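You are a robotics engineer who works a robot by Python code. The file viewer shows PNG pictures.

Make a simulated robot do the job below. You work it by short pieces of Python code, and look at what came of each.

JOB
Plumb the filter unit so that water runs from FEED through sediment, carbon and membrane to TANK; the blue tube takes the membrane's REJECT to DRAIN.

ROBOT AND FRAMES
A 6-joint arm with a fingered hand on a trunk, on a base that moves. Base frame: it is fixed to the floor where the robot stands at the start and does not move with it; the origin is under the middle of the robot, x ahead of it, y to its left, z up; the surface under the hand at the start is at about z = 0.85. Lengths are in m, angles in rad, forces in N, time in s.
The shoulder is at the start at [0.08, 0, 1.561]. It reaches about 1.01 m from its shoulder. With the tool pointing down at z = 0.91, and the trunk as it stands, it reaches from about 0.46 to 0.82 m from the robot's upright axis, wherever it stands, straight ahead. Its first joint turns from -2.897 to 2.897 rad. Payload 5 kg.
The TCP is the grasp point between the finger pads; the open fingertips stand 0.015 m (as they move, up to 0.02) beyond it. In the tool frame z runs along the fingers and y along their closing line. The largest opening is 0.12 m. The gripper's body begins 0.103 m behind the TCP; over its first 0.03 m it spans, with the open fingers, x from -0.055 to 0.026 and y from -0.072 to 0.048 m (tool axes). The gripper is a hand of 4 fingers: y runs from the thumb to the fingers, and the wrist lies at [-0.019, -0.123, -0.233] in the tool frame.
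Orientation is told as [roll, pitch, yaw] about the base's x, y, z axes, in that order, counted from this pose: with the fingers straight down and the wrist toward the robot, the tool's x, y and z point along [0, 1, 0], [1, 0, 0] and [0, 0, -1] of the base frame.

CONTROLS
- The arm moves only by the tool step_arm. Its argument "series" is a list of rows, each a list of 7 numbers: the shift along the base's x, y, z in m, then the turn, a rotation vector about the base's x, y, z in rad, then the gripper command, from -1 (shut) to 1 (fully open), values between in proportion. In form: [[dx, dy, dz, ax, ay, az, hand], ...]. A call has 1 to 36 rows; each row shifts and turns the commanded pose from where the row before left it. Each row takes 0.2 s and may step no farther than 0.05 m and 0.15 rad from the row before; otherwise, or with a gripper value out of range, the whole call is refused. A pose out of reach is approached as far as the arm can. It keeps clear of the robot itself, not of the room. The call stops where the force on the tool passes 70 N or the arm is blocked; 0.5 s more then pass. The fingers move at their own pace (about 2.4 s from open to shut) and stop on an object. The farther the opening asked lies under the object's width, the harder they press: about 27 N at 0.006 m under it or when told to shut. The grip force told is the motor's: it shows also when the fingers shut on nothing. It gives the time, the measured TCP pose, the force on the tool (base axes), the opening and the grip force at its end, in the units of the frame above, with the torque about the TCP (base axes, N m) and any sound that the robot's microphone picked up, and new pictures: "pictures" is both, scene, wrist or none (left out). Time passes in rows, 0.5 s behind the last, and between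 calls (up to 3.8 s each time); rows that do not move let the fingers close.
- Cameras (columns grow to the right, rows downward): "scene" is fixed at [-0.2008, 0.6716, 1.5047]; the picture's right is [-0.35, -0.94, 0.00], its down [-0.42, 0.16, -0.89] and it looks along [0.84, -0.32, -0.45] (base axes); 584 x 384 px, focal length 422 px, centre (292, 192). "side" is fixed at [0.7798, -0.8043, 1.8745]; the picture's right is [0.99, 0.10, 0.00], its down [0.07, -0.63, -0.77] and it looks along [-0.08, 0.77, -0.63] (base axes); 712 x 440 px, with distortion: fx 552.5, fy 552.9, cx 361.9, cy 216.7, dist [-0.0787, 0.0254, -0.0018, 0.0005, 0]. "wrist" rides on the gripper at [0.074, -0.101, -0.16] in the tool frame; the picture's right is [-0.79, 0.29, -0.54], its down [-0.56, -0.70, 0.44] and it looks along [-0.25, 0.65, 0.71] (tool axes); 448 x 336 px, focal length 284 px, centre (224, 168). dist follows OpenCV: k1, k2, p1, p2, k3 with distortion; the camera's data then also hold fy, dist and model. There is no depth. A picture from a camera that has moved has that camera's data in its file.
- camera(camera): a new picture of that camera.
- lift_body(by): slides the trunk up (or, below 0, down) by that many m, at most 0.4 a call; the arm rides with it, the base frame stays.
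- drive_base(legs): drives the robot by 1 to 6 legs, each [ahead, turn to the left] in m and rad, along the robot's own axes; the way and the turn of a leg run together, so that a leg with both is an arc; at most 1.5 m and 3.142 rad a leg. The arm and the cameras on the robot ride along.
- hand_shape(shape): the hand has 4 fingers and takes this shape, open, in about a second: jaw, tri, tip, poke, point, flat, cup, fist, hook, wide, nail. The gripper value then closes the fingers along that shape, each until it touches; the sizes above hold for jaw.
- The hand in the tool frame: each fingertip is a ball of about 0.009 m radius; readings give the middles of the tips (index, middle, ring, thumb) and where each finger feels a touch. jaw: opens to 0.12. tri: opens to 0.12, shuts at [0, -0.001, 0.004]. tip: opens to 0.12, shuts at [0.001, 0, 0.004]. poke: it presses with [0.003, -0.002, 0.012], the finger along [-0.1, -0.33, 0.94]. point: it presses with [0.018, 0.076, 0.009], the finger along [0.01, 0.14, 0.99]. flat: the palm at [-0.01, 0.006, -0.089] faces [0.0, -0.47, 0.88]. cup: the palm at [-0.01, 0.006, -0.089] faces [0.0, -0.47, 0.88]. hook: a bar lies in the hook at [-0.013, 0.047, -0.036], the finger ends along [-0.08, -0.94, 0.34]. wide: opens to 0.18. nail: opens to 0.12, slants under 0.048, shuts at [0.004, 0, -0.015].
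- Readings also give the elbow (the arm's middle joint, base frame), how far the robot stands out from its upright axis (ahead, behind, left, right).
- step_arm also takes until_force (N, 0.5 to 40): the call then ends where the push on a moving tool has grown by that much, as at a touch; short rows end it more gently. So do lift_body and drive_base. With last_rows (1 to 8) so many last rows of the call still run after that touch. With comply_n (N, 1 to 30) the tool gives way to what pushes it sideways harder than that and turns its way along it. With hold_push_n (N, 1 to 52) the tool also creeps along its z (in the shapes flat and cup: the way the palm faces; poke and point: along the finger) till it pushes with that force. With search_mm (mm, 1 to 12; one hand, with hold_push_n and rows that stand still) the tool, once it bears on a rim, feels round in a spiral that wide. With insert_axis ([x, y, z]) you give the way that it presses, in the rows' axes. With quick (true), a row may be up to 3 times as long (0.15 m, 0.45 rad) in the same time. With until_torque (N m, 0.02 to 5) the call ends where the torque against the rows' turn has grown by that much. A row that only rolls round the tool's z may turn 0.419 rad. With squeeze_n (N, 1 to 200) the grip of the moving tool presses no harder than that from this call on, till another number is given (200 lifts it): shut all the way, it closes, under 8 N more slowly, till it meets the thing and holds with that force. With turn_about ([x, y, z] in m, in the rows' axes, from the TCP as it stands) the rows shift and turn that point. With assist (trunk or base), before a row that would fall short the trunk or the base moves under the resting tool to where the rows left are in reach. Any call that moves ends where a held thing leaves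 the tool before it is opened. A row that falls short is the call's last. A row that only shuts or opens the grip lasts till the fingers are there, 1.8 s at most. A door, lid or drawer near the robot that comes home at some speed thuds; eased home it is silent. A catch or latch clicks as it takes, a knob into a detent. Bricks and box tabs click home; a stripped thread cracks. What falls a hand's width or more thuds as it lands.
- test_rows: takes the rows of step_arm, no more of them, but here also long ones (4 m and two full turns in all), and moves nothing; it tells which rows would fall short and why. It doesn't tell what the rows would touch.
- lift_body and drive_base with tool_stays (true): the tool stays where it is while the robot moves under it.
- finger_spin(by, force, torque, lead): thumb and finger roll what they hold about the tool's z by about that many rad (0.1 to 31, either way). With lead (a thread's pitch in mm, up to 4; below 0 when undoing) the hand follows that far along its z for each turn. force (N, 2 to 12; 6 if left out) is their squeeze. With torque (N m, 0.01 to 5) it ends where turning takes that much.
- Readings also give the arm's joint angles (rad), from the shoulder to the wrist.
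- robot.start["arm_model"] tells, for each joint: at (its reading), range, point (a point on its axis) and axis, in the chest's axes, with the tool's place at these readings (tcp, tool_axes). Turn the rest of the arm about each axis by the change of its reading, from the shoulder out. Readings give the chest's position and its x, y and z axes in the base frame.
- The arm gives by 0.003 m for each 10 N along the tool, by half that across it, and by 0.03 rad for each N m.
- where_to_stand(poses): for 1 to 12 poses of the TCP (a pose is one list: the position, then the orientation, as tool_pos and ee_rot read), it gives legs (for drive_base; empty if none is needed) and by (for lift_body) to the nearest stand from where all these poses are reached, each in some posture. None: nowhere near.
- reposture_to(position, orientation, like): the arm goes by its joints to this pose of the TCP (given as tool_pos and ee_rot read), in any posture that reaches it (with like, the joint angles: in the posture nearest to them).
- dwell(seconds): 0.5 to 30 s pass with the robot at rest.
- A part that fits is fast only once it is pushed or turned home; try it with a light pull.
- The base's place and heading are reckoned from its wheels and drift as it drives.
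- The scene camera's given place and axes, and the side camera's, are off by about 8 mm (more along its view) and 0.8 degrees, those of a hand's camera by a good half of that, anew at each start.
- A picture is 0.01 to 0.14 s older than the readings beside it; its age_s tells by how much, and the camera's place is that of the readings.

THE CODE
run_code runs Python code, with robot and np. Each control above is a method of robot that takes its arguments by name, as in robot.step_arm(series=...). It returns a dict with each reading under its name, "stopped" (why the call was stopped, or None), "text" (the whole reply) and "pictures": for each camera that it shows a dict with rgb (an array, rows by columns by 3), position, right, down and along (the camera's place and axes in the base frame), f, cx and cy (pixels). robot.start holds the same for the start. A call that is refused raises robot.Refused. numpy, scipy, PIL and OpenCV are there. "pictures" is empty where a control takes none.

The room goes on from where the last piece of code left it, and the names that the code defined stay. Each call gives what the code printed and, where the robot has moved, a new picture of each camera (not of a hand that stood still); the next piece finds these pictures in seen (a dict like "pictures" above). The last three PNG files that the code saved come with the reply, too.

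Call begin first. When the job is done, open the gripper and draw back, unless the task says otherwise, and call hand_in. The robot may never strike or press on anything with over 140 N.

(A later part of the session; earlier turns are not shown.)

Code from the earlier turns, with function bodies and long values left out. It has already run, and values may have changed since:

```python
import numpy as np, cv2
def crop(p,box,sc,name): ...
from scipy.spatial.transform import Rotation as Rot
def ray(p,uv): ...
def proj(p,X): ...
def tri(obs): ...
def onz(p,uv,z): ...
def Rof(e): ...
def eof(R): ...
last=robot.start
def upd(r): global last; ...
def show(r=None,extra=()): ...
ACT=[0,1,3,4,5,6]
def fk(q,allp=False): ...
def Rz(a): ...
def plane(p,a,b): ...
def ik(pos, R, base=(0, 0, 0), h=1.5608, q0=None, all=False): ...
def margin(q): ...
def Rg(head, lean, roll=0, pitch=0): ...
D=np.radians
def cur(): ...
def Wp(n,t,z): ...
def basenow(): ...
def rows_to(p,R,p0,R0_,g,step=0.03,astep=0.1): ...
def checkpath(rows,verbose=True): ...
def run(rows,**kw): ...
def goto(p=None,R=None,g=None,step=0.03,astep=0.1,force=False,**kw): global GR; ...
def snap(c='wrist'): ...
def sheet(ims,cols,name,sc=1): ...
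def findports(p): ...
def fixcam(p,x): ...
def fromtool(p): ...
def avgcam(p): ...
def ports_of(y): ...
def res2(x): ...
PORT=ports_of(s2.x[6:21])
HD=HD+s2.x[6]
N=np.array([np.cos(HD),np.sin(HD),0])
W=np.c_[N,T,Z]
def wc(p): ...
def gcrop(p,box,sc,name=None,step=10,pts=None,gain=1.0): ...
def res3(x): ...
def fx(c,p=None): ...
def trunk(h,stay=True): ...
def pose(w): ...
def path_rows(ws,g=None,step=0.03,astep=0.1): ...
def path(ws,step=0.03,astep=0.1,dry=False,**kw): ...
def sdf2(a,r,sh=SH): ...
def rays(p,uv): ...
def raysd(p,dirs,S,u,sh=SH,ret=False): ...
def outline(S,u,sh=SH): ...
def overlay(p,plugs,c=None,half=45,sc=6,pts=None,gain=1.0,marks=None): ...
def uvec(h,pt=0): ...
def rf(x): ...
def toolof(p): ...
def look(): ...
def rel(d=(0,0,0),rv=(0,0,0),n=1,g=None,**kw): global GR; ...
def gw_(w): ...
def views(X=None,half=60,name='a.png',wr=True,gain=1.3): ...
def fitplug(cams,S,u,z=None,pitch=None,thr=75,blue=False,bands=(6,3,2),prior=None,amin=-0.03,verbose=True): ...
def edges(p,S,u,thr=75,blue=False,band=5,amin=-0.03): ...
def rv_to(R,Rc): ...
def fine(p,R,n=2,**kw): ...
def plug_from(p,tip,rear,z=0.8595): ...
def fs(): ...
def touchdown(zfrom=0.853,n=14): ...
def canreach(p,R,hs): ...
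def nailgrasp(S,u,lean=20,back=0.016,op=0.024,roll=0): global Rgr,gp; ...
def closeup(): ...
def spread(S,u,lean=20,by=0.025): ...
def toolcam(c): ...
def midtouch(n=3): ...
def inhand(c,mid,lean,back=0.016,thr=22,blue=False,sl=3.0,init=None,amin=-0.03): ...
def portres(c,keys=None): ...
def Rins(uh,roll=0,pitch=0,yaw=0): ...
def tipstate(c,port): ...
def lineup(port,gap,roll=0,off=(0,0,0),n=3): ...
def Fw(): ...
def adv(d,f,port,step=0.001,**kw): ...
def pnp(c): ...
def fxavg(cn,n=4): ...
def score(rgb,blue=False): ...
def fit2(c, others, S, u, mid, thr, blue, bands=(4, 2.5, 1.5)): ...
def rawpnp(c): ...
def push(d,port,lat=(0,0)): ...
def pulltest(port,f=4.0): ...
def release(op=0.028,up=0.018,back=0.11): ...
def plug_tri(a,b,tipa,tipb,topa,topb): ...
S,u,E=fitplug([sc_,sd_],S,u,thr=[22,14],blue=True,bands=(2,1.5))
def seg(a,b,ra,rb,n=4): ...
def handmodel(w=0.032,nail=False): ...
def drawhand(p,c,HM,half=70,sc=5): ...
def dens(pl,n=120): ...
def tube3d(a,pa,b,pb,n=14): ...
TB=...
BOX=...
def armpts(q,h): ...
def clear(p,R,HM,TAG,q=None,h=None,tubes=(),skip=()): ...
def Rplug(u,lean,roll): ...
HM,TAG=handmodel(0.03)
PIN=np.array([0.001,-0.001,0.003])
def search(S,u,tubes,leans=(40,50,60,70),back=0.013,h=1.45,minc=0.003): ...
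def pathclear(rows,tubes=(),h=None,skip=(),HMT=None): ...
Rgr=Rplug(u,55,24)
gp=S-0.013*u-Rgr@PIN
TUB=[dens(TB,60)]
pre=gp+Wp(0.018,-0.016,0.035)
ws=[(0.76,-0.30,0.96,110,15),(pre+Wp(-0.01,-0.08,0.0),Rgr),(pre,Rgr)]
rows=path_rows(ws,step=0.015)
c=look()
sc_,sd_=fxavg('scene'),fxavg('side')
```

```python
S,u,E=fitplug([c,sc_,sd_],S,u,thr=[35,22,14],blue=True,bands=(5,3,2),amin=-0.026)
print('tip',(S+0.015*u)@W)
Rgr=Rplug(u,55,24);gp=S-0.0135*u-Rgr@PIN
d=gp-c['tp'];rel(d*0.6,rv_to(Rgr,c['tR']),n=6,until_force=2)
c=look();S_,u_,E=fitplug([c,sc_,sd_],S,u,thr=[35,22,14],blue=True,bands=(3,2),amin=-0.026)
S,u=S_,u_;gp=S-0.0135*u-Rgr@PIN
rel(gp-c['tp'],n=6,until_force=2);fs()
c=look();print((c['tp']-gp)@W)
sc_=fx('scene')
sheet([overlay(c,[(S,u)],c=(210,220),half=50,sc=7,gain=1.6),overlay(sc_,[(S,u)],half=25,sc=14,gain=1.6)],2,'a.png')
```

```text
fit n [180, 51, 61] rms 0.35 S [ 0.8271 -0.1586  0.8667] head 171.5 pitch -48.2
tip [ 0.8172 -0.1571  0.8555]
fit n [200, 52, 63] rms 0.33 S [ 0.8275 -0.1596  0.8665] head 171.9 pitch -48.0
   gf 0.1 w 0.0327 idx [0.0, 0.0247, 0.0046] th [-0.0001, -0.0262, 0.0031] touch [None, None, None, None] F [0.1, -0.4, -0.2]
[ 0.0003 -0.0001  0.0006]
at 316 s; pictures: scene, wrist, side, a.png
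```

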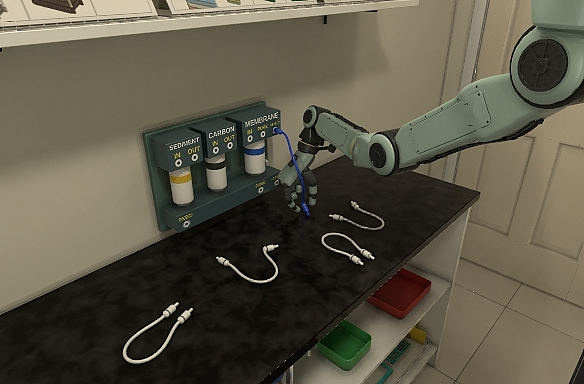

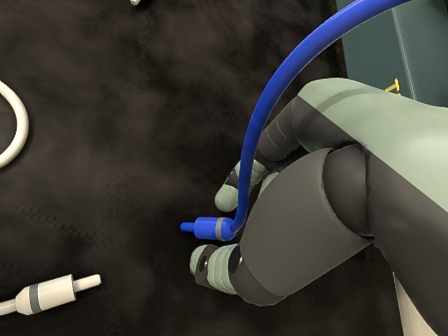

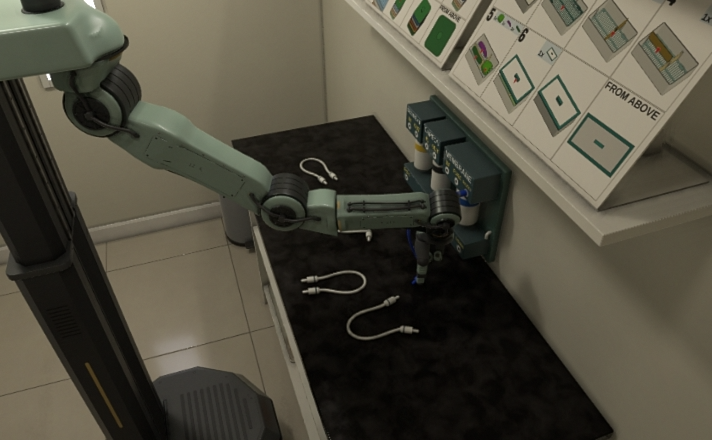

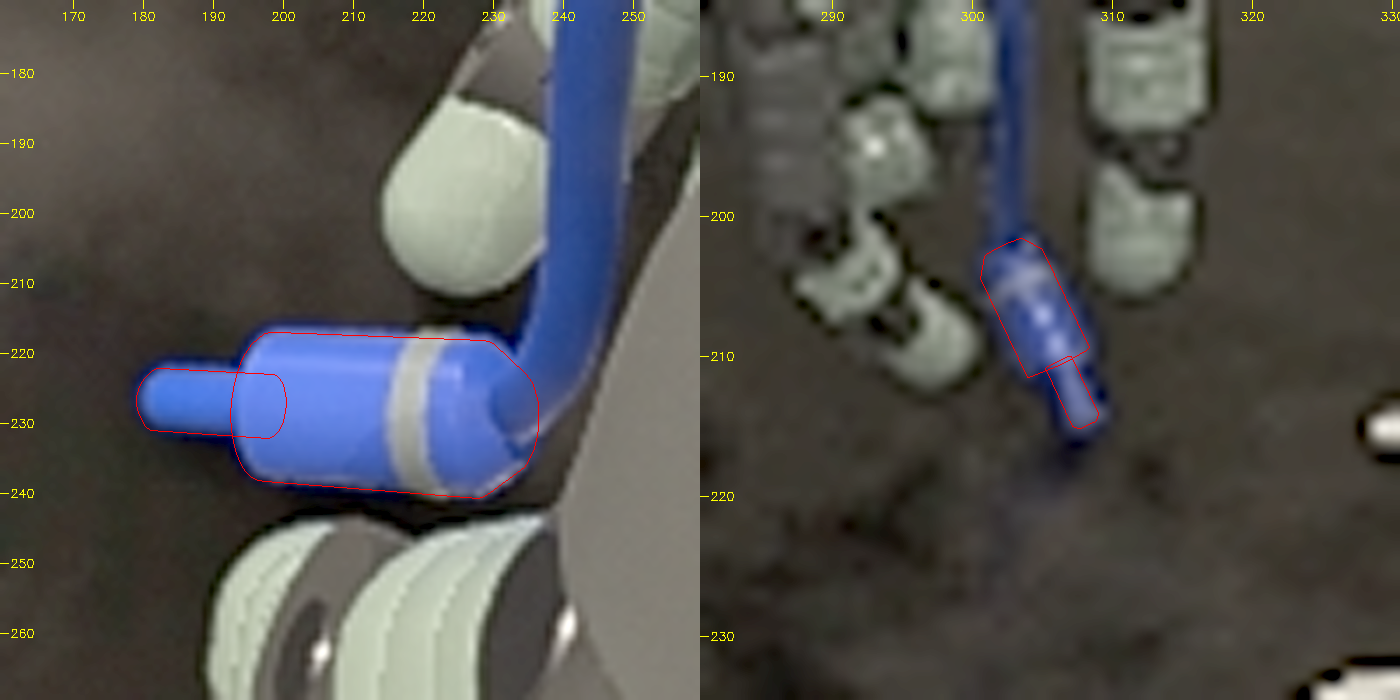

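```python
ims=[]
rel(n=3,g=-1,squeeze_n=6);fs();ims.append(look())
rel([0,0,0.008],n=3);fs();ims.append(look())
for sq in (14,27):
    if last['stopped']: break
    rel(n=5,squeeze_n=sq);fs();ims.append(look())
sheet([overlay(x,[],c=(210,222),half=40,sc=5,gain=1.4) for x in ims],4,'a.png')
```

```text
gf 6.0 w 0.0095 idx [0.0019, 0.0125, 0.0054] th [0.0005, -0.0155, 0.0029] touch [[0.0002, 0.007, 0.0057], None, None, [-0.0012, -0.0069, 0.0043]] F [0.1, -0.06, -0.17]
   gf 5.6 w 0.0095 idx [0.0019, 0.0125, 0.0054] th [0.0005, -0.0155, 0.0029] touch [[0.0, 0.007, 0.006], None, None, [-0.0006, -0.0073, 0.0047]] F [-0.7, -0.7, 0.3]
   gf 14.4 w 0.009 idx [0.0015, 0.0127, 0.0046] th [0.0009, -0.0132, 0.0027] touch [[-0.0006, 0.007, 0.0061], None, None, [-0.0011, -0.0064, 0.0042]] F [0.11, -0.02, 0.01]
STOPPED stopped in row 5: the held thing left the tool; the commanded pose is now the measured one
   gf 0.1 w 0.0001 idx [0.0026, 0.0085, 0.0063] th [0.0007, -0.0092, 0.0038] touch [None, None, None, None] F [0.1, 0.18, -0.02]
at 322 s; pictures: scene, wrist, side, a.png
```

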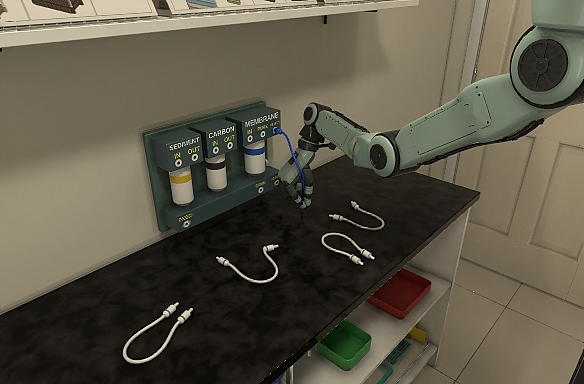

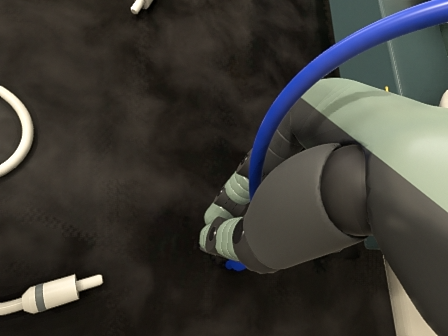

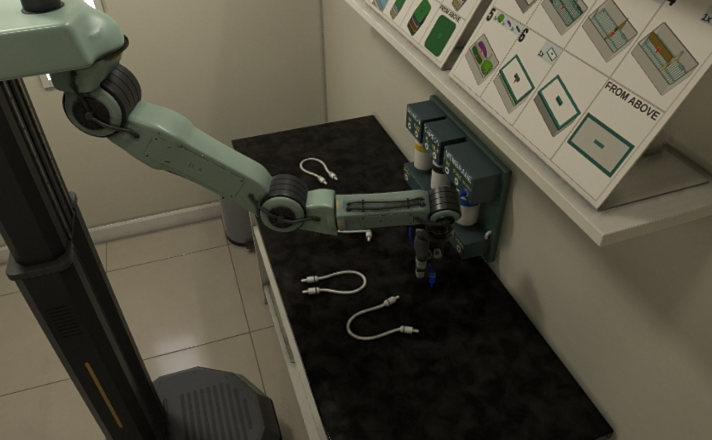

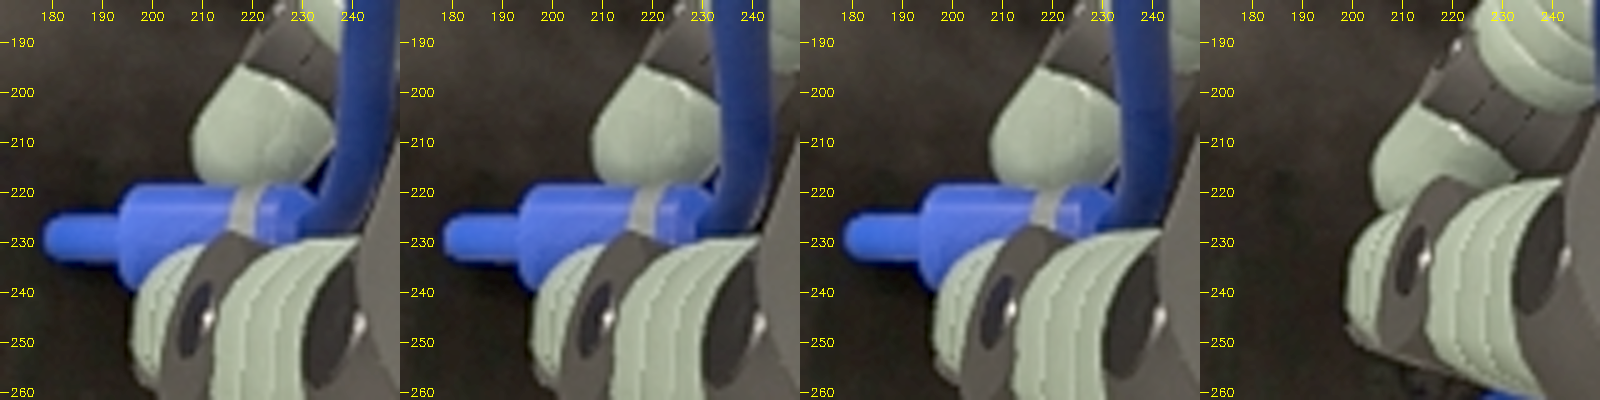

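```python
rel(n=2,g=gw_(0.04),squeeze_n=200);fs()
views(S,half=40,gain=1.7,name='b.png')
rel(Wp(0.0,-0.01,0.035),n=5,until_force=3)
rel(Wp(0.01,-0.07,0.01),n=6,until_force=3)
upd(robot.dwell(seconds=3))
c=look();sc_,sd_=fxavg('scene'),fxavg('side')
sheet([overlay(sc_,[],c=proj(sc_,S),half=40,sc=9,gain=1.6),overlay(sd_,[],c=proj(sd_,S),half=40,sc=9,gain=1.8)],2,'a.png')
```

```text
gf 0.0 w 0.039 idx [-0.0005, 0.0287, 0.0054] th [-0.0001, -0.0299, 0.0036] touch [None, None, None, None] F [-0.19, 0.09, -0.15]
at 335 s; pictures: scene, wrist, side, b.png, a.png
```

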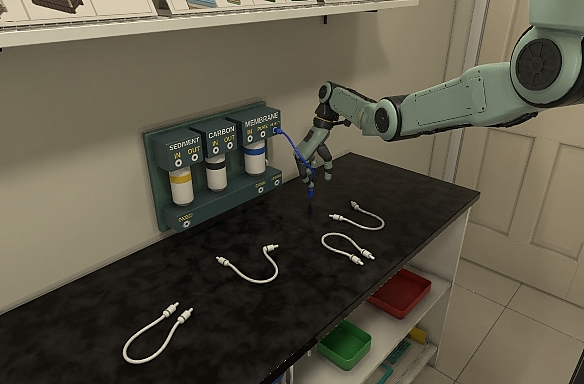

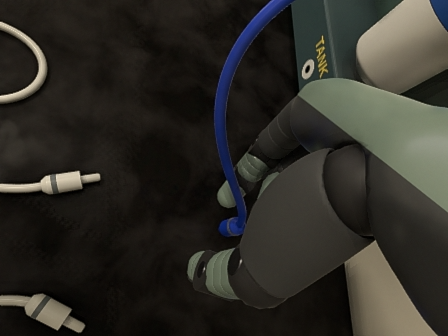

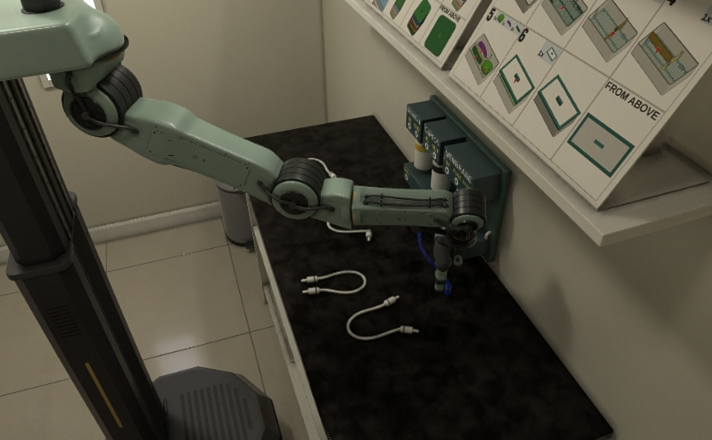

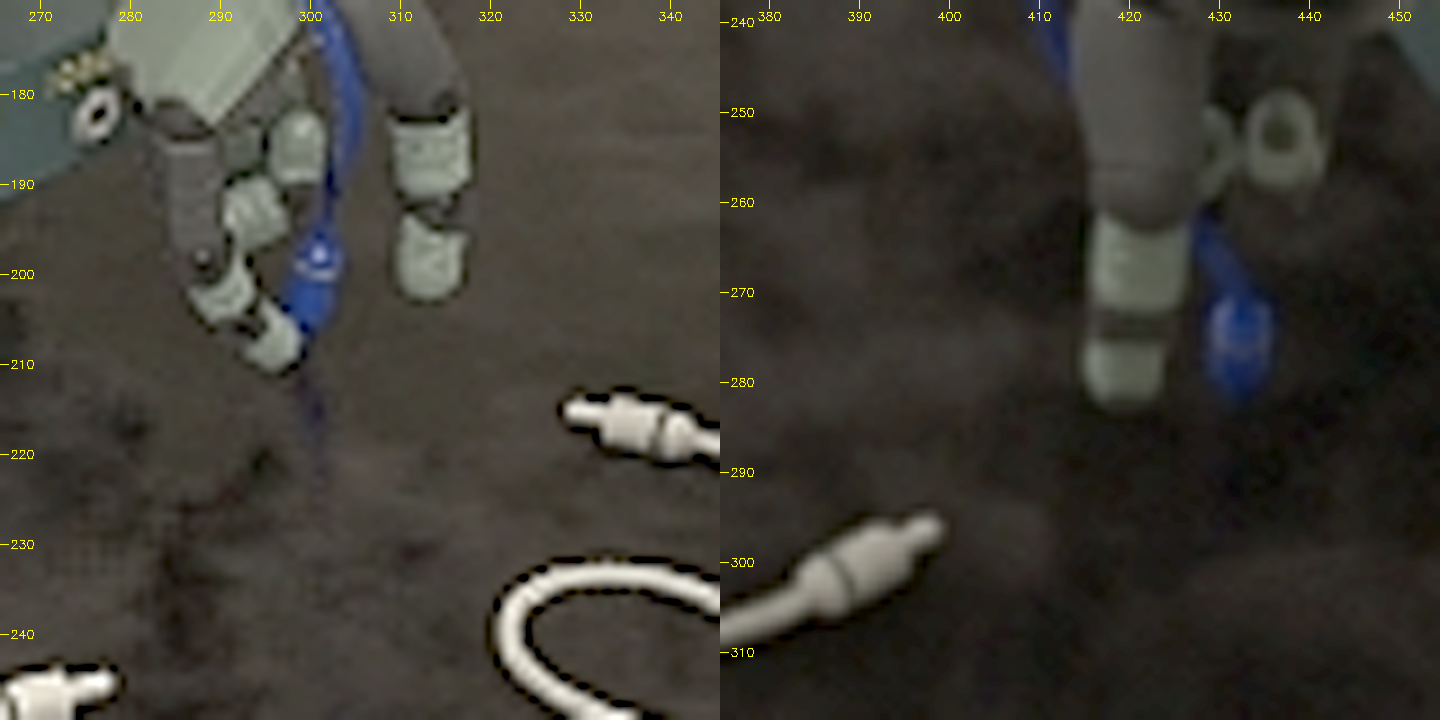

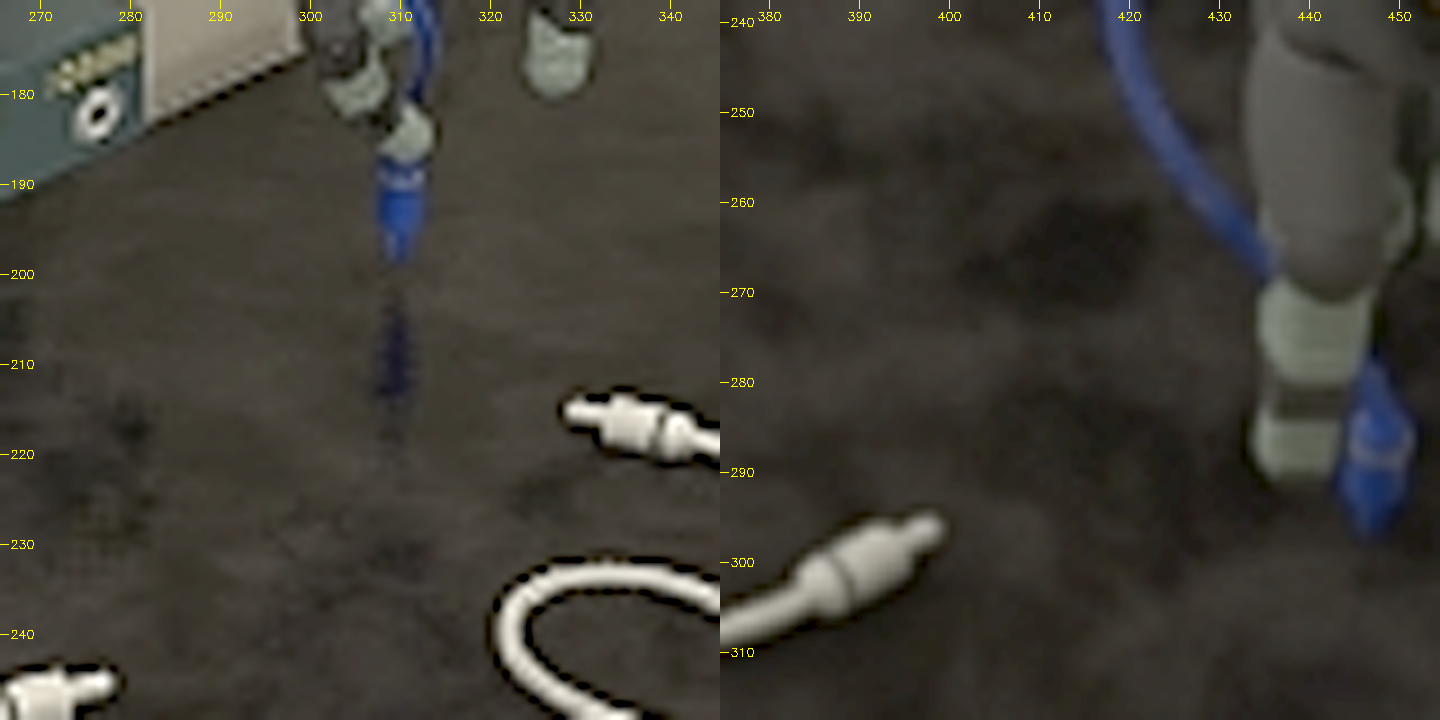

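```python
p,R=cur();print(p@W)
ws=[(p+Wp(-0.01,0.045,0.0),R),(p+Wp(0.005,0.055,0.035),R),(p+Wp(0.02,0.04,0.06),R),(p+Wp(0.02,-0.04,0.065),R)]
pathclear(path_rows(ws,step=0.01),TUB)
run(path_rows(ws[:2],step=0.008),until_force=4)
views(S+[0,0,0.05],half=45,gain=1.7)
```

```text
[ 0.8481 -0.2387  0.933 ]
  unreachable row 19 [ 0.8681 -0.2609  0.9969]
at 339 s; pictures: scene, wrist, side, a.png
```

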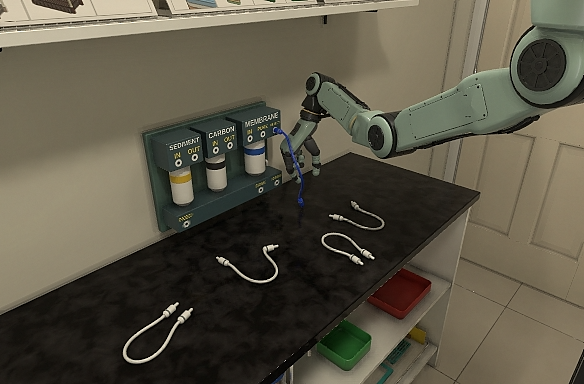

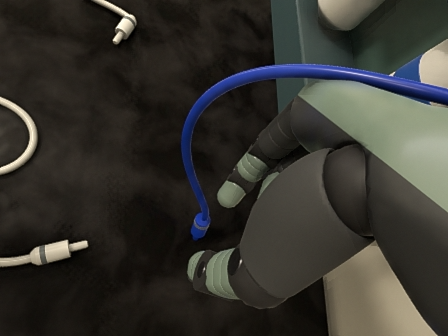

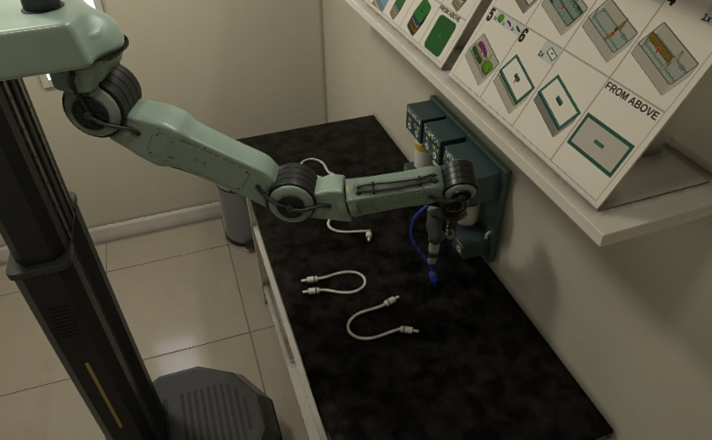

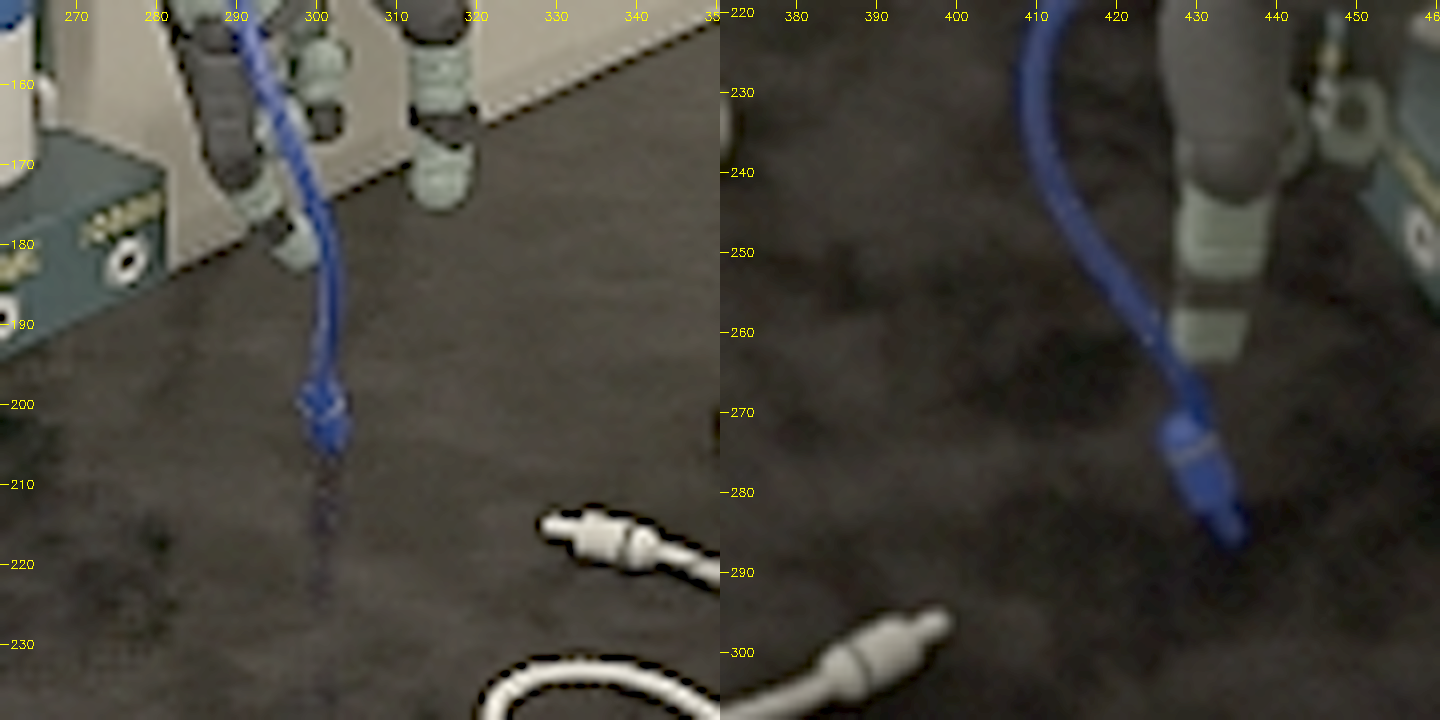

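```python
p,R=cur()
ws=[(p+Wp(0.0,-0.07,0.0),R),(0.76,-0.30,0.97,110,15)]
rows=path_rows(ws,step=0.012)
if pathclear(rows,TUB): run(rows)
upd(robot.dwell(seconds=10))
sc_,sd_=fxavg('scene'),fxavg('side')
X=Wp(0.86,-0.16,0.97)
sheet([overlay(sc_,[],c=proj(sc_,X),half=60,sc=7,gain=1.6),overlay(sd_,[],c=proj(sd_,X),half=60,sc=7,gain=1.8)],2,'a.png')
```

```text
rows 15 env 0.018 heads:palm@0 tube 0.004 palm@0 margin 0.22 [ 0.74  0.67  1.25  0.69 -1.75 -0.81]
at 355 s; pictures: scene, wrist, side, a.png
```

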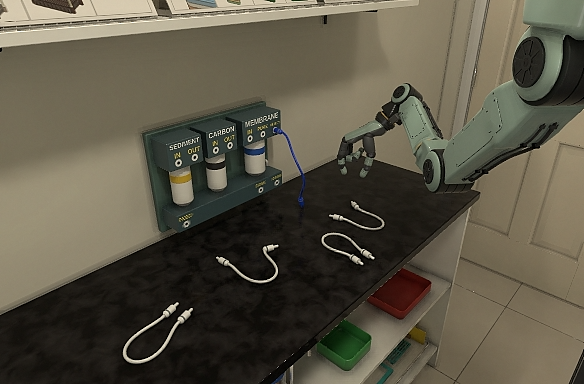

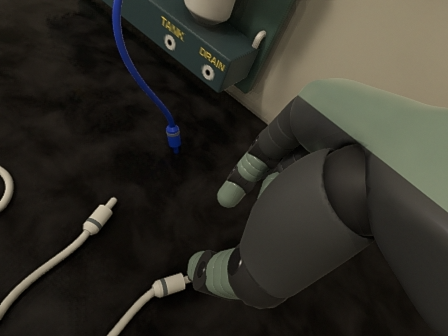

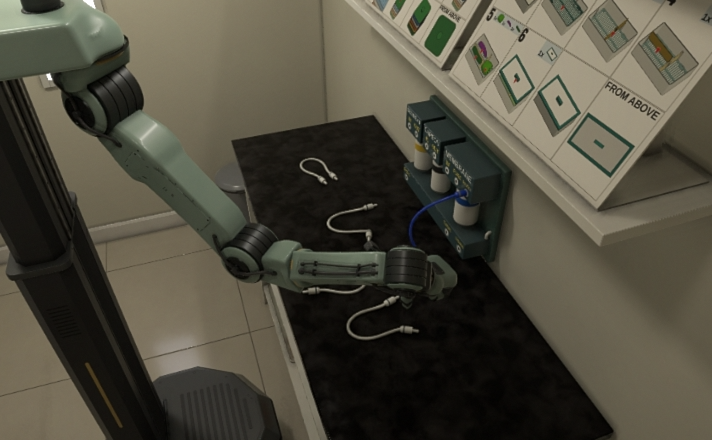

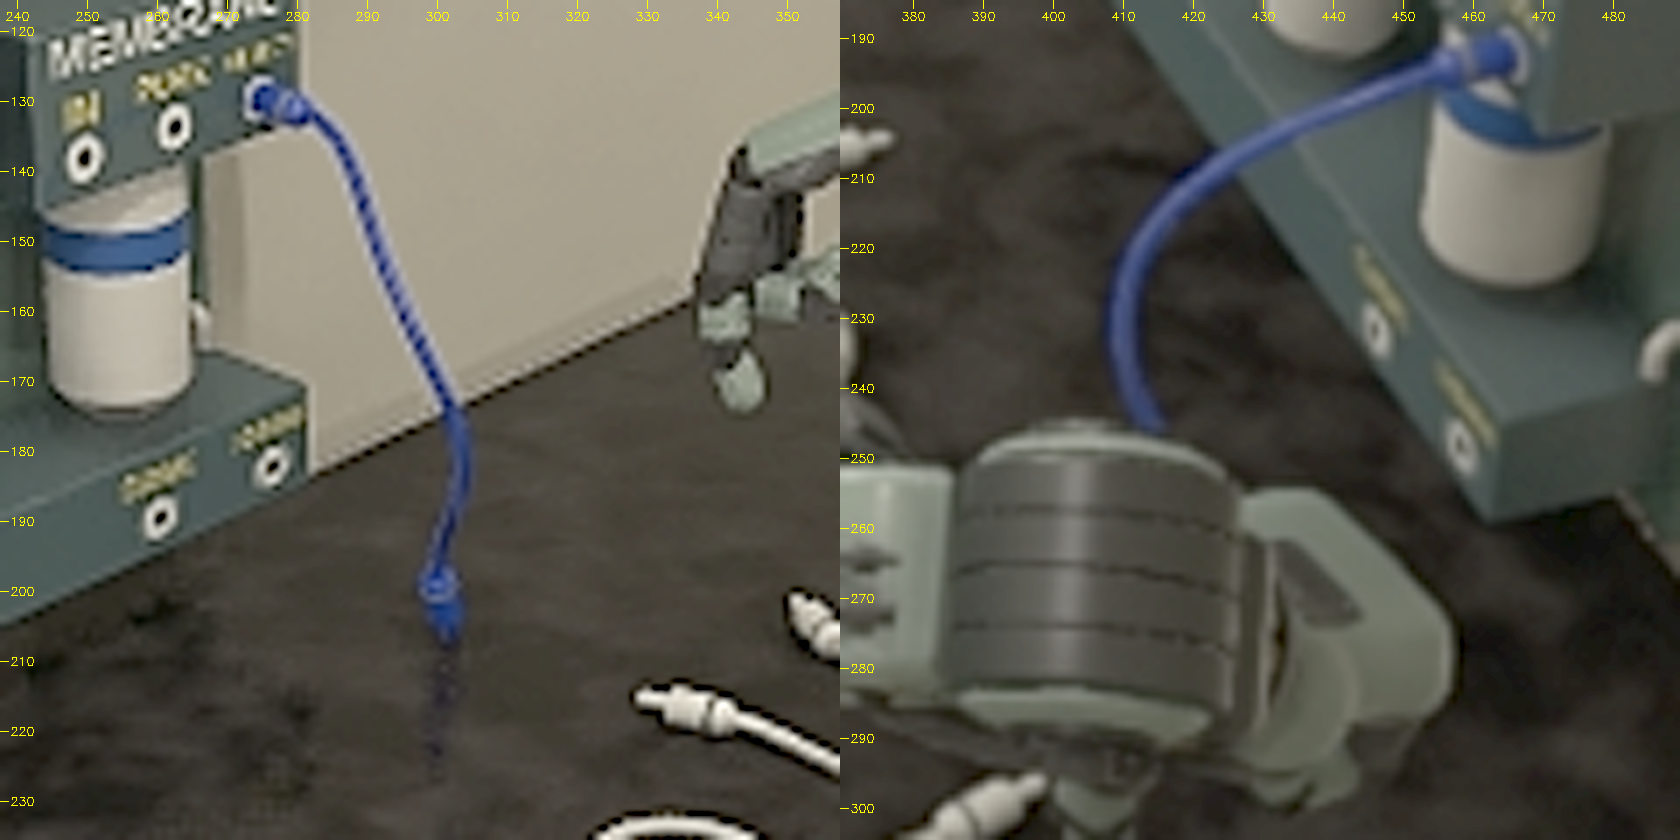

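```python
c=look()
gcrop(c,(100,0,230,170),5,'b.png',gain=1.5)
S,u=plug_tri(sc_,c,(302,207.5),(176.5,153),(300,196),(172.5,124))
S,u,E=fitplug([c,sc_],S,u,thr=[18,22],blue=True,bands=(3,2,1.5),amin=-0.026)
sheet([overlay(c,[(S,u)],pts=E[0],half=28,sc=10,gain=1.6),overlay(sc_,[(S,u)],pts=E[1],half=14,sc=20,gain=1.6)],2,'a.png')
TB2=TB.copy();top=S-0.028*u;TB2+=np.linspace(0,1,len(TB))[:,None]**3*(top-TB[-1])
TUB=[dens(TB2,60)]
search(S,u,TUB,leans=(45,55,65,75),h=1.42)
```

```text
tip [ 0.8697 -0.1873  0.8502] top [ 0.865  -0.1734  0.8976] len 0.049657717029591084 [[-0.2, -0.2], [-0.4, 0.7]] [[0.0, 0.1], [0.1, -0.2]]
fit n [118, 42] rms 0.29 S [ 0.8671 -0.1818  0.8687] head -77.1 pitch -68.5
45 -180 env 0.008 table:cam tube 0.007 ring marg 1.26 [ 0.    0.26  1.3  -1.08 -0.71 -0.12] z [ 0.21 -0.89 -0.4 ]
45 60 env 0.012 table:idx tube -0.010 ring marg -0.08 [ 0.45  0.86  0.63  0.57 -1.69 -3.08] z [ 0.58  0.21 -0.79]
45 75 env 0.011 table:idx tube -0.013 ring marg 0.16 [ 0.47  0.65  0.99  0.66 -1.63 -2.84] z [ 0.69  0.07 -0.72]
45 90 env 0.010 table:idx tube -0.010 ring marg 0.36 [ 0.47  0.5   1.22  0.69 -1.48 -2.65] z [ 0.75 -0.09 -0.66]
45 105 env 0.011 table:idx tube -0.010 ring marg 0.55 [ 0.44  0.37  1.38  0.66 -1.27 -2.45] z [ 0.76 -0.27 -0.59]
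45 120 env 0.012 table:idx tube -0.011 ring marg 0.77 [ 0.39  0.27  1.48  0.58 -1.03 -2.23] z [ 0.73 -0.44 -0.53]
45 135 env 0.013 table:idx tube -0.009 ring marg 1.04 [ 0.3   0.2   1.52  0.38 -0.77 -1.92] z [ 0.65 -0.59 -0.47]
45 150 env 0.015 table:idx tube -0.005 ring marg 1.06 [ 0.2   0.17  1.51 -0.03 -0.58 -1.41] z [ 0.53 -0.73 -0.43]
45 165 env 0.018 table:idx tube 0.001 ring marg 1.13 [ 0.09  0.19  1.43 -0.63 -0.56 -0.7 ] z [ 0.38 -0.83 -0.41]
55 -180 env 0.020 table:th tube 0.001 ring marg 1.18 [ 0.05  0.27  1.39 -0.76 -0.77 -0.32] z [ 0.19 -0.81 -0.55]
55 -165 env 0.017 table:th tube 0.004 ring marg 1.09 [-0.02  0.35  1.24 -1.04 -0.91  0.11] z [ 0.04 -0.83 -0.56]
55 -150 env 0.015 table:th tube 0.008 ring marg 0.91 [-0.06  0.46  1.04 -1.2  -1.1   0.44] z [-0.11 -0.81 -0.58]
55 -135 env 0.005 bar:idx tube 0.010 ring marg 0.72 [-0.08  0.62  0.76 -1.27 -1.27  0.76] z [-0.24 -0.75 -0.61]
55 60 env 0.012 table:idx tube -0.013 palm marg 0.07 [ 0.4   0.89  0.61  0.45 -1.7  -2.94] z [ 0.49  0.08 -0.87]
55 75 env 0.011 table:idx tube -0.012 palm marg 0.30 [ 0.42  0.7   0.95  0.53 -1.66 -2.7 ] z [ 0.58 -0.03 -0.82]
55 90 env 0.010 table:idx tube -0.016 palm marg 0.47 [ 0.42  0.56  1.18  0.56 -1.54 -2.48] z [ 0.63 -0.16 -0.76]
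55 105 env 0.011 table:idx tube -0.017 palm marg 0.64 [ 0.4   0.44  1.34  0.54 -1.37 -2.27] z [ 0.64 -0.3  -0.71]
55 120 env 0.012 table:idx tube -0.012 palm marg 0.83 [ 0.36  0.35  1.45  0.47 -1.17 -2.04] z [ 0.61 -0.44 -0.66]
55 135 env 0.013 table:idx tube -0.014 palm marg 1.04 [ 0.3   0.27  1.51  0.31 -0.97 -1.76] z [ 0.55 -0.57 -0.61]
55 150 env 0.015 table:idx tube -0.007 palm marg 1.05 [ 0.22  0.23  1.52  0.04 -0.79 -1.37] z [ 0.45 -0.68 -0.58]
55 165 env 0.017 table:idx tube -0.001 ring marg 1.09 [ 0.13  0.23  1.48 -0.36 -0.71 -0.85] z [ 0.33 -0.76 -0.56]
65 -180 env 0.019 table:th tube -0.013 palm marg 1.13 [ 0.1   0.29  1.44 -0.49 -0.85 -0.46] z [ 0.16 -0.71 -0.69]
65 -165 env 0.017 table:th tube -0.006 palm marg 1.09 [ 0.04  0.33  1.35 -0.78 -0.92 -0.03] z [ 0.05 -0.72 -0.69]
65 -150 env 0.015 table:th tube 0.002 palm marg 0.95 [-0.01  0.41  1.21 -0.99 -1.05  0.34] z [-0.06 -0.7  -0.71]
65 -135 env 0.013 bar:idx tube 0.003 ring marg 0.80 [-0.04  0.51  1.03 -1.11 -1.21  0.66] z [-0.15 -0.66 -0.73]
65 -120 env 0.009 bar:idx tube 0.004 ring marg 0.65 [-0.06  0.65  0.78 -1.16 -1.35  0.96] z [-0.24 -0.6  -0.77]
65 60 env 0.011 table:idx tube -0.011 mid marg 0.18 [ 0.34  0.98  0.46  0.32 -1.66 -2.82] z [ 0.39 -0.05 -0.92]
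65 75 env 0.011 table:idx tube -0.011 mid marg 0.33 [ 0.37  0.78  0.85  0.4  -1.68 -2.57] z [ 0.45 -0.13 -0.88]
65 90 env 0.010 table:idx tube -0.014 palm marg 0.41 [ 0.38  0.65  1.08  0.45 -1.6  -2.35] z [ 0.49 -0.23 -0.84]
65 105 env 0.011 table:idx tube -0.016 palm marg 0.54 [ 0.37  0.54  1.25  0.45 -1.47 -2.13] z [ 0.5  -0.33 -0.8 ]
65 120 env 0.012 table:idx tube -0.013 palm marg 0.70 [ 0.35  0.44  1.37  0.4  -1.31 -1.9 ] z [ 0.48 -0.43 -0.77]
65 135 env 0.013 table:idx tube -0.014 palm marg 0.87 [ 0.31  0.36  1.46  0.29 -1.14 -1.64] z [ 0.43 -0.53 -0.73]
65 150 env 0.015 table:idx tube -0.010 palm marg 1.03 [ 0.25  0.31  1.5   0.1  -0.98 -1.32] z [ 0.36 -0.61 -0.71]
65 165 env 0.017 table:idx tube -0.016 palm marg 1.08 [ 0.18  0.28  1.49 -0.17 -0.87 -0.92] z [ 0.27 -0.67 -0.69]
75 -180 env 0.019 table:th tube -0.017 palm marg 1.06 [ 0.17  0.33  1.46 -0.26 -0.95 -0.55] z [ 0.13 -0.58 -0.8 ]
75 -165 env 0.017 table:th tube -0.015 palm marg 1.06 [ 0.1   0.34  1.42 -0.53 -0.95 -0.15] z [ 0.07 -0.59 -0.81]
75 -150 env 0.015 table:th tube -0.021 palm marg 0.98 [ 0.05  0.37  1.33 -0.76 -1.02  0.24] z [-0.   -0.58 -0.82]
75 -135 env 0.013 table:th tube -0.014 palm marg 0.87 [ 0.    0.44  1.21 -0.93 -1.14  0.58] z [-0.06 -0.55 -0.83]
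75 -120 env 0.012 table:th tube -0.007 palm marg 0.73 [-0.03  0.52  1.05 -1.03 -1.28  0.89] z [-0.11 -0.51 -0.85]
75 -105 env 0.011 table:th tube -0.004 ring marg 0.59 [-0.04  0.64  0.85 -1.07 -1.41  1.19] z [-0.15 -0.46 -0.87]
75 75 env 0.011 table:idx tube -0.006 palm marg 0.35 [ 0.32  0.9   0.63  0.29 -1.65 -2.47] z [ 0.31 -0.23 -0.92]
75 90 env 0.010 table:idx tube -0.011 palm marg 0.38 [ 0.34  0.76  0.9   0.35 -1.63 -2.24] z [ 0.33 -0.29 -0.9 ]
75 105 env 0.011 table:idx tube -0.014 palm marg 0.47 [ 0.34  0.64  1.1   0.38 -1.54 -2.01] z [ 0.34 -0.35 -0.87]
75 120 env 0.012 table:idx tube -0.012 palm marg 0.59 [ 0.34  0.55  1.25  0.36 -1.42 -1.78] z [ 0.32 -0.41 -0.85]
75 135 env 0.013 table:idx tube -0.014 palm marg 0.73 [ 0.31  0.46  1.36  0.29 -1.28 -1.54] z [ 0.3  -0.47 -0.83]
75 150 env 0.015 table:idx tube -0.009 palm marg 0.87 [ 0.28  0.39  1.43  0.17 -1.14 -1.26] z [ 0.25 -0.52 -0.82]
75 165 env 0.017 table:idx tube -0.017 palm marg 0.99 [ 0.23  0.35  1.47 -0.02 -1.02 -0.94] z [ 0.2  -0.56 -0.81]
at 355 s; pictures: b.png, a.png
```

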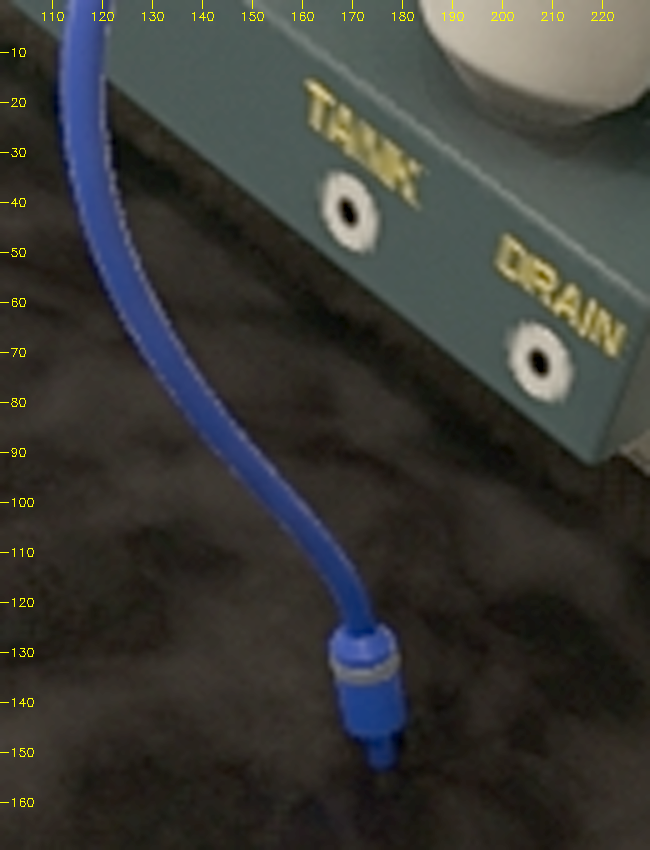

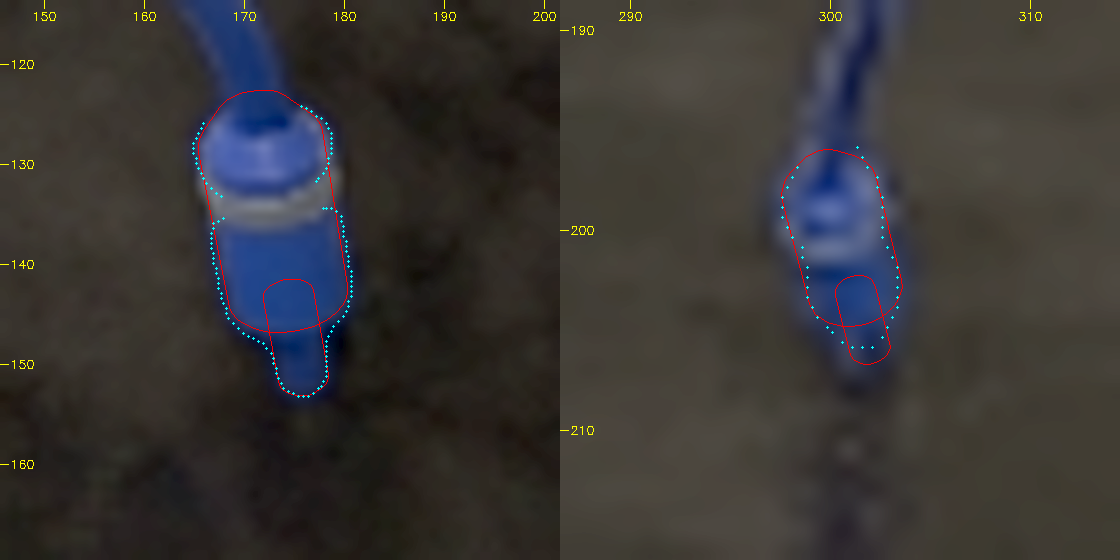

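```python
def handtri(w=0.032):
    o=w/2+0.009
    I=[(0.0105,o,0.004),(0.012,o+0.012,-0.016),(0.014,o*0.6+0.03,-0.042),(0.017,0.035,-0.09)];Th=[(0,-o+0.001,0.002),(0,-o-0.017,-0.018),(0,-o*0.6-0.035,-0.048),(0,-0.045,-0.11)]
    M=[(-0.012,o+0.001,0.004),(-0.012,o+0.013,-0.016),(-0.011,o*0.6+0.032,-0.044),(-0.010,0.035,-0.095)];Rn=[(-0.033,-0.008,-0.065),(-0.034,0.01,-0.05),(-0.036,0.036,-0.048),(-0.04,0.03,-0.095)]
    L=[];tag=[]
    for nm,F,rs in (('idx',I,(.0095,.011,.012,.013)),('th',Th,(.0105,.013,.015,.02)),('mid',M,(.0095,.011,.012,.013)),('ring',Rn,(.009,.011,.012,.013))):
        for i in range(3): s=seg(F[i],F[i+1],rs[i],rs[i+1]);L+=s;tag+=[nm]*len(s)
    h0,t0=handmodel();k=np.isin(t0,['palm','wrist','cam']);h0[t0=='cam',3]*=0.8
    return np.vstack([L,h0[k]]),np.r_[tag,t0[k]]
for i in range(3):
    upd(robot.dwell(seconds=0.7));c=look();fitplug([c,fx('scene')],S,u,thr=[18,22],blue=True,bands=(3,1.5),amin=-0.026)
HM,TAG=handtri(0.03);PIN=np.array([-0.0007,0.001,0.003])
def search(S,u,tubes,leans=(40,50,60,70),back=0.013,h=1.45,minc=0.003,mint=-0.004):
    for ln in leans:
        for ro in range(-180,180,15):
            R=Rplug(u,ln,ro);p=S-back*u-R@PIN
            Q=ik(p,R,basenow()[0],h,all=True)
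            if not Q: continue
            q=Q[1];ce,ct=clear(p,R,HM,TAG,q,h,tubes)
            if ce[0]>minc and margin(q)>-0.15 and ct[0]>mint: print(ln,ro,'env %.3f %s'%ce,'tube %.3f %s'%ct,'marg %.2f'%margin(q),np.round(q[ACT],2),'z',np.round(R[:,2]@W,2),'x',np.round(R[:,0]@W,2))
search(S,u,TUB,leans=(60,70,80,90),h=1.40)
print('insertion at DRAIN')
for ln in (70,80,90):
    for ro in (-30,0,30,60,90):
        R=Rg(HD,D(ln),D(ro));p=PORT['DRAIN']-0.013*N-R@PIN
        q=ik(p,R,basenow()[0],1.5,all=True)[1];print(ln,ro,clear(p,R,HM,TAG,q,1.5,skip=('bar',))[0],np.round(q[ACT],2))
```

```text
fit n [119, 41] rms 0.30 S [ 0.8668 -0.1818  0.8689] head -77.7 pitch -67.9
fit n [117, 41] rms 0.28 S [ 0.8673 -0.1819  0.8685] head -76.2 pitch -69.7
fit n [120, 41] rms 0.31 S [ 0.8674 -0.1822  0.8682] head -77.6 pitch -69.9
60 -180 env 0.011 table:idx tube -0.000 ring marg 1.09 [ 0.08  0.28  1.48 -0.59 -0.85 -0.44] z [ 0.18 -0.76 -0.62] x [-0.14  0.61 -0.78]
60 -165 env 0.013 table:idx tube 0.001 ring marg 1.05 [ 0.01  0.33  1.36 -0.88 -0.95 -0.02] z [ 0.05 -0.78 -0.63] x [ 0.09  0.63 -0.77]
60 -150 env 0.015 table:th tube 0.003 ring marg 0.90 [-0.04  0.42  1.2  -1.07 -1.1   0.33] z [-0.08 -0.76 -0.65] x [ 0.31  0.6  -0.74]
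60 -135 env 0.010 bar:idx tube 0.006 ring marg 0.74 [-0.07  0.55  0.99 -1.17 -1.27  0.64] z [-0.2  -0.71 -0.68] x [ 0.51  0.51 -0.69]
60 -120 env 0.003 bar:idx tube 0.007 ring marg 0.59 [-0.08  0.72  0.68 -1.2  -1.41  0.95] z [-0.3  -0.63 -0.71] x [ 0.68  0.38 -0.62]
70 -135 env 0.013 table:th tube -0.000 palm marg 0.80 [-0.03  0.47  1.19 -1.   -1.21  0.57] z [-0.11 -0.61 -0.79] x [ 0.54  0.63 -0.56]
70 -120 env 0.012 table:th tube -0.001 ring marg 0.66 [-0.05  0.57  1.   -1.08 -1.35  0.87] z [-0.18 -0.56 -0.81] x [ 0.72  0.49 -0.49]
90 90 env 0.008 heads:wrist tube -0.001 palm marg 0.40 [ 0.29  1.03  0.43  0.23 -1.59 -2.1 ] z [ 0.08 -0.36 -0.93] x [-0.97 -0.22  0.  ]
90 105 env 0.010 table:idx tube 0.000 palm marg 0.38 [ 0.32  0.85  0.79  0.3  -1.63 -1.86] z [ 0.08 -0.36 -0.93] x [-1.    0.02 -0.09]
90 120 env 0.010 table:idx tube 0.003 palm marg 0.43 [ 0.33  0.73  1.01  0.33 -1.58 -1.64] z [ 0.08 -0.36 -0.93] x [-0.95  0.26 -0.18]
90 135 env 0.011 table:idx tube 0.001 palm marg 0.52 [ 0.34  0.63  1.18  0.32 -1.49 -1.41] z [ 0.08 -0.36 -0.93] x [-0.84  0.48 -0.26]
90 150 env 0.012 table:idx tube -0.002 palm marg 0.63 [ 0.33  0.54  1.32  0.27 -1.38 -1.17] z [ 0.08 -0.36 -0.93] x [-0.67  0.67 -0.32]
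insertion at DRAIN
Traceback (most recent call last):
  File "code73", line 27, in <module>
    q=ik(p,R,basenow()[0],1.5,all=True)[1];print(ln,ro,clear(p,R,HM,TAG,q,1.5,skip=('bar',))[0],np.round(q[ACT],2))
      ~~~~~~~~~~~~~~~~~~~~~~~~~~~~~~~~~^^^
IndexError: list index out of range
at 357 s; pictures: scene, wrist, side
```

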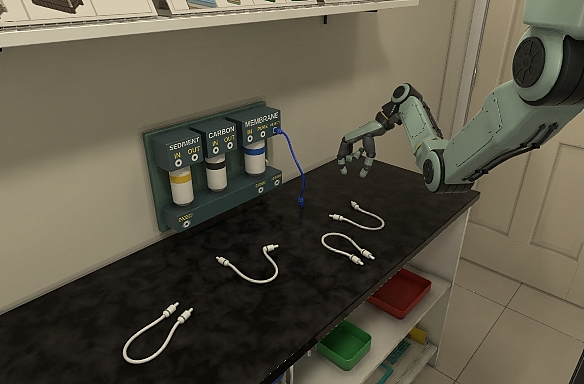

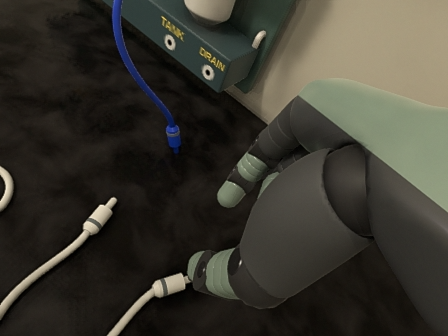

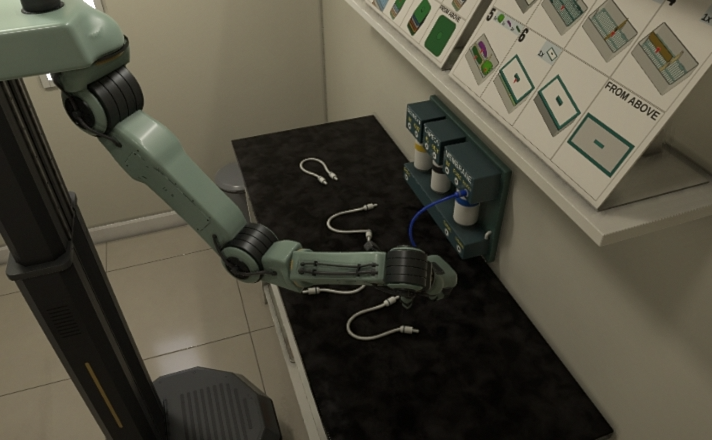

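```python
for ln in (60,70,80,90):
    for ro in (-30,0,30,60,90):
        R=Rg(HD,D(ln),D(ro));p=PORT['DRAIN']-0.013*N-R@PIN
        o=[]
        for h in (1.5,1.45,1.4):
            Q=ik(p,R,basenow()[0],h,all=True)
            if Q: o.append((h,'%.3f %s'%clear(p,R,HM,TAG,Q[1],h,skip=('bar',))[0],np.round(Q[1][ACT],2).tolist()))
        print(ln,ro,o[0] if o else None)
```

```text
60 -30 (1.5, '0.030 bottles:th', [-0.01, 0.5, 0.53, -1.97, -0.92, 3.08])
60 0 (1.5, '0.021 bottles:th', [0.06, 0.35, 1.04, -1.14, -0.67, 2.58])
60 30 (1.5, '0.014 bottles:th', [0.19, 0.34, 1.2, -0.29, -0.7, 2.14])
60 60 (1.5, '0.014 bottles:th', [0.34, 0.4, 1.13, 0.38, -0.84, 1.91])
60 90 (1.5, '0.019 table:mid', [0.47, 0.53, 0.8, 0.95, -0.97, 1.73])
70 -30 (1.45, '0.017 table:wrist', [0.03, 0.38, 0.79, -2.08, -0.82, -3.13])
70 0 (1.5, '0.021 bottles:th', [0.06, 0.35, 0.92, -1.53, -0.59, 3.07])
70 30 (1.5, '0.014 bottles:th', [0.16, 0.31, 1.14, -0.54, -0.54, 2.49])
70 60 (1.5, '0.015 bottles:th', [0.29, 0.34, 1.17, 0.25, -0.67, 2.14])
70 90 (1.5, '0.019 table:mid', [0.42, 0.42, 0.98, 0.84, -0.84, 1.98])
80 -30 (1.45, '-0.018 table:wrist', [0.07, 0.46, 0.53, -2.42, -0.94, -2.69])
80 0 (1.5, '0.021 bottles:th', [0.06, 0.4, 0.69, -2.0, -0.66, -2.63])
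80 30 (1.5, '0.015 bottles:th', [0.12, 0.31, 1.04, -1.02, -0.43, 3.07])
80 60 (1.5, '0.015 bottles:th', [0.22, 0.3, 1.16, -0.0, -0.52, 2.49])
80 90 (1.5, '0.019 table:mid', [0.35, 0.35, 1.1, 0.66, -0.71, 2.27])
90 -30 (1.4, '-0.053 table:wrist', [0.11, 0.41, 0.67, -2.57, -0.91, -2.53])
90 0 (1.45, '0.006 table:wrist', [0.06, 0.38, 0.76, -2.13, -0.71, -2.45])
90 30 (1.5, '0.010 table:palm', [0.07, 0.35, 0.85, -1.61, -0.48, -2.5])
90 60 (1.5, '0.015 bottles:th', [0.15, 0.3, 1.1, -0.45, -0.42, 3.04])
90 90 (1.5, '0.019 table:mid', [0.27, 0.31, 1.15, 0.39, -0.6, 2.65])
at 357 s; pictures: none, as the robot has not moved
```

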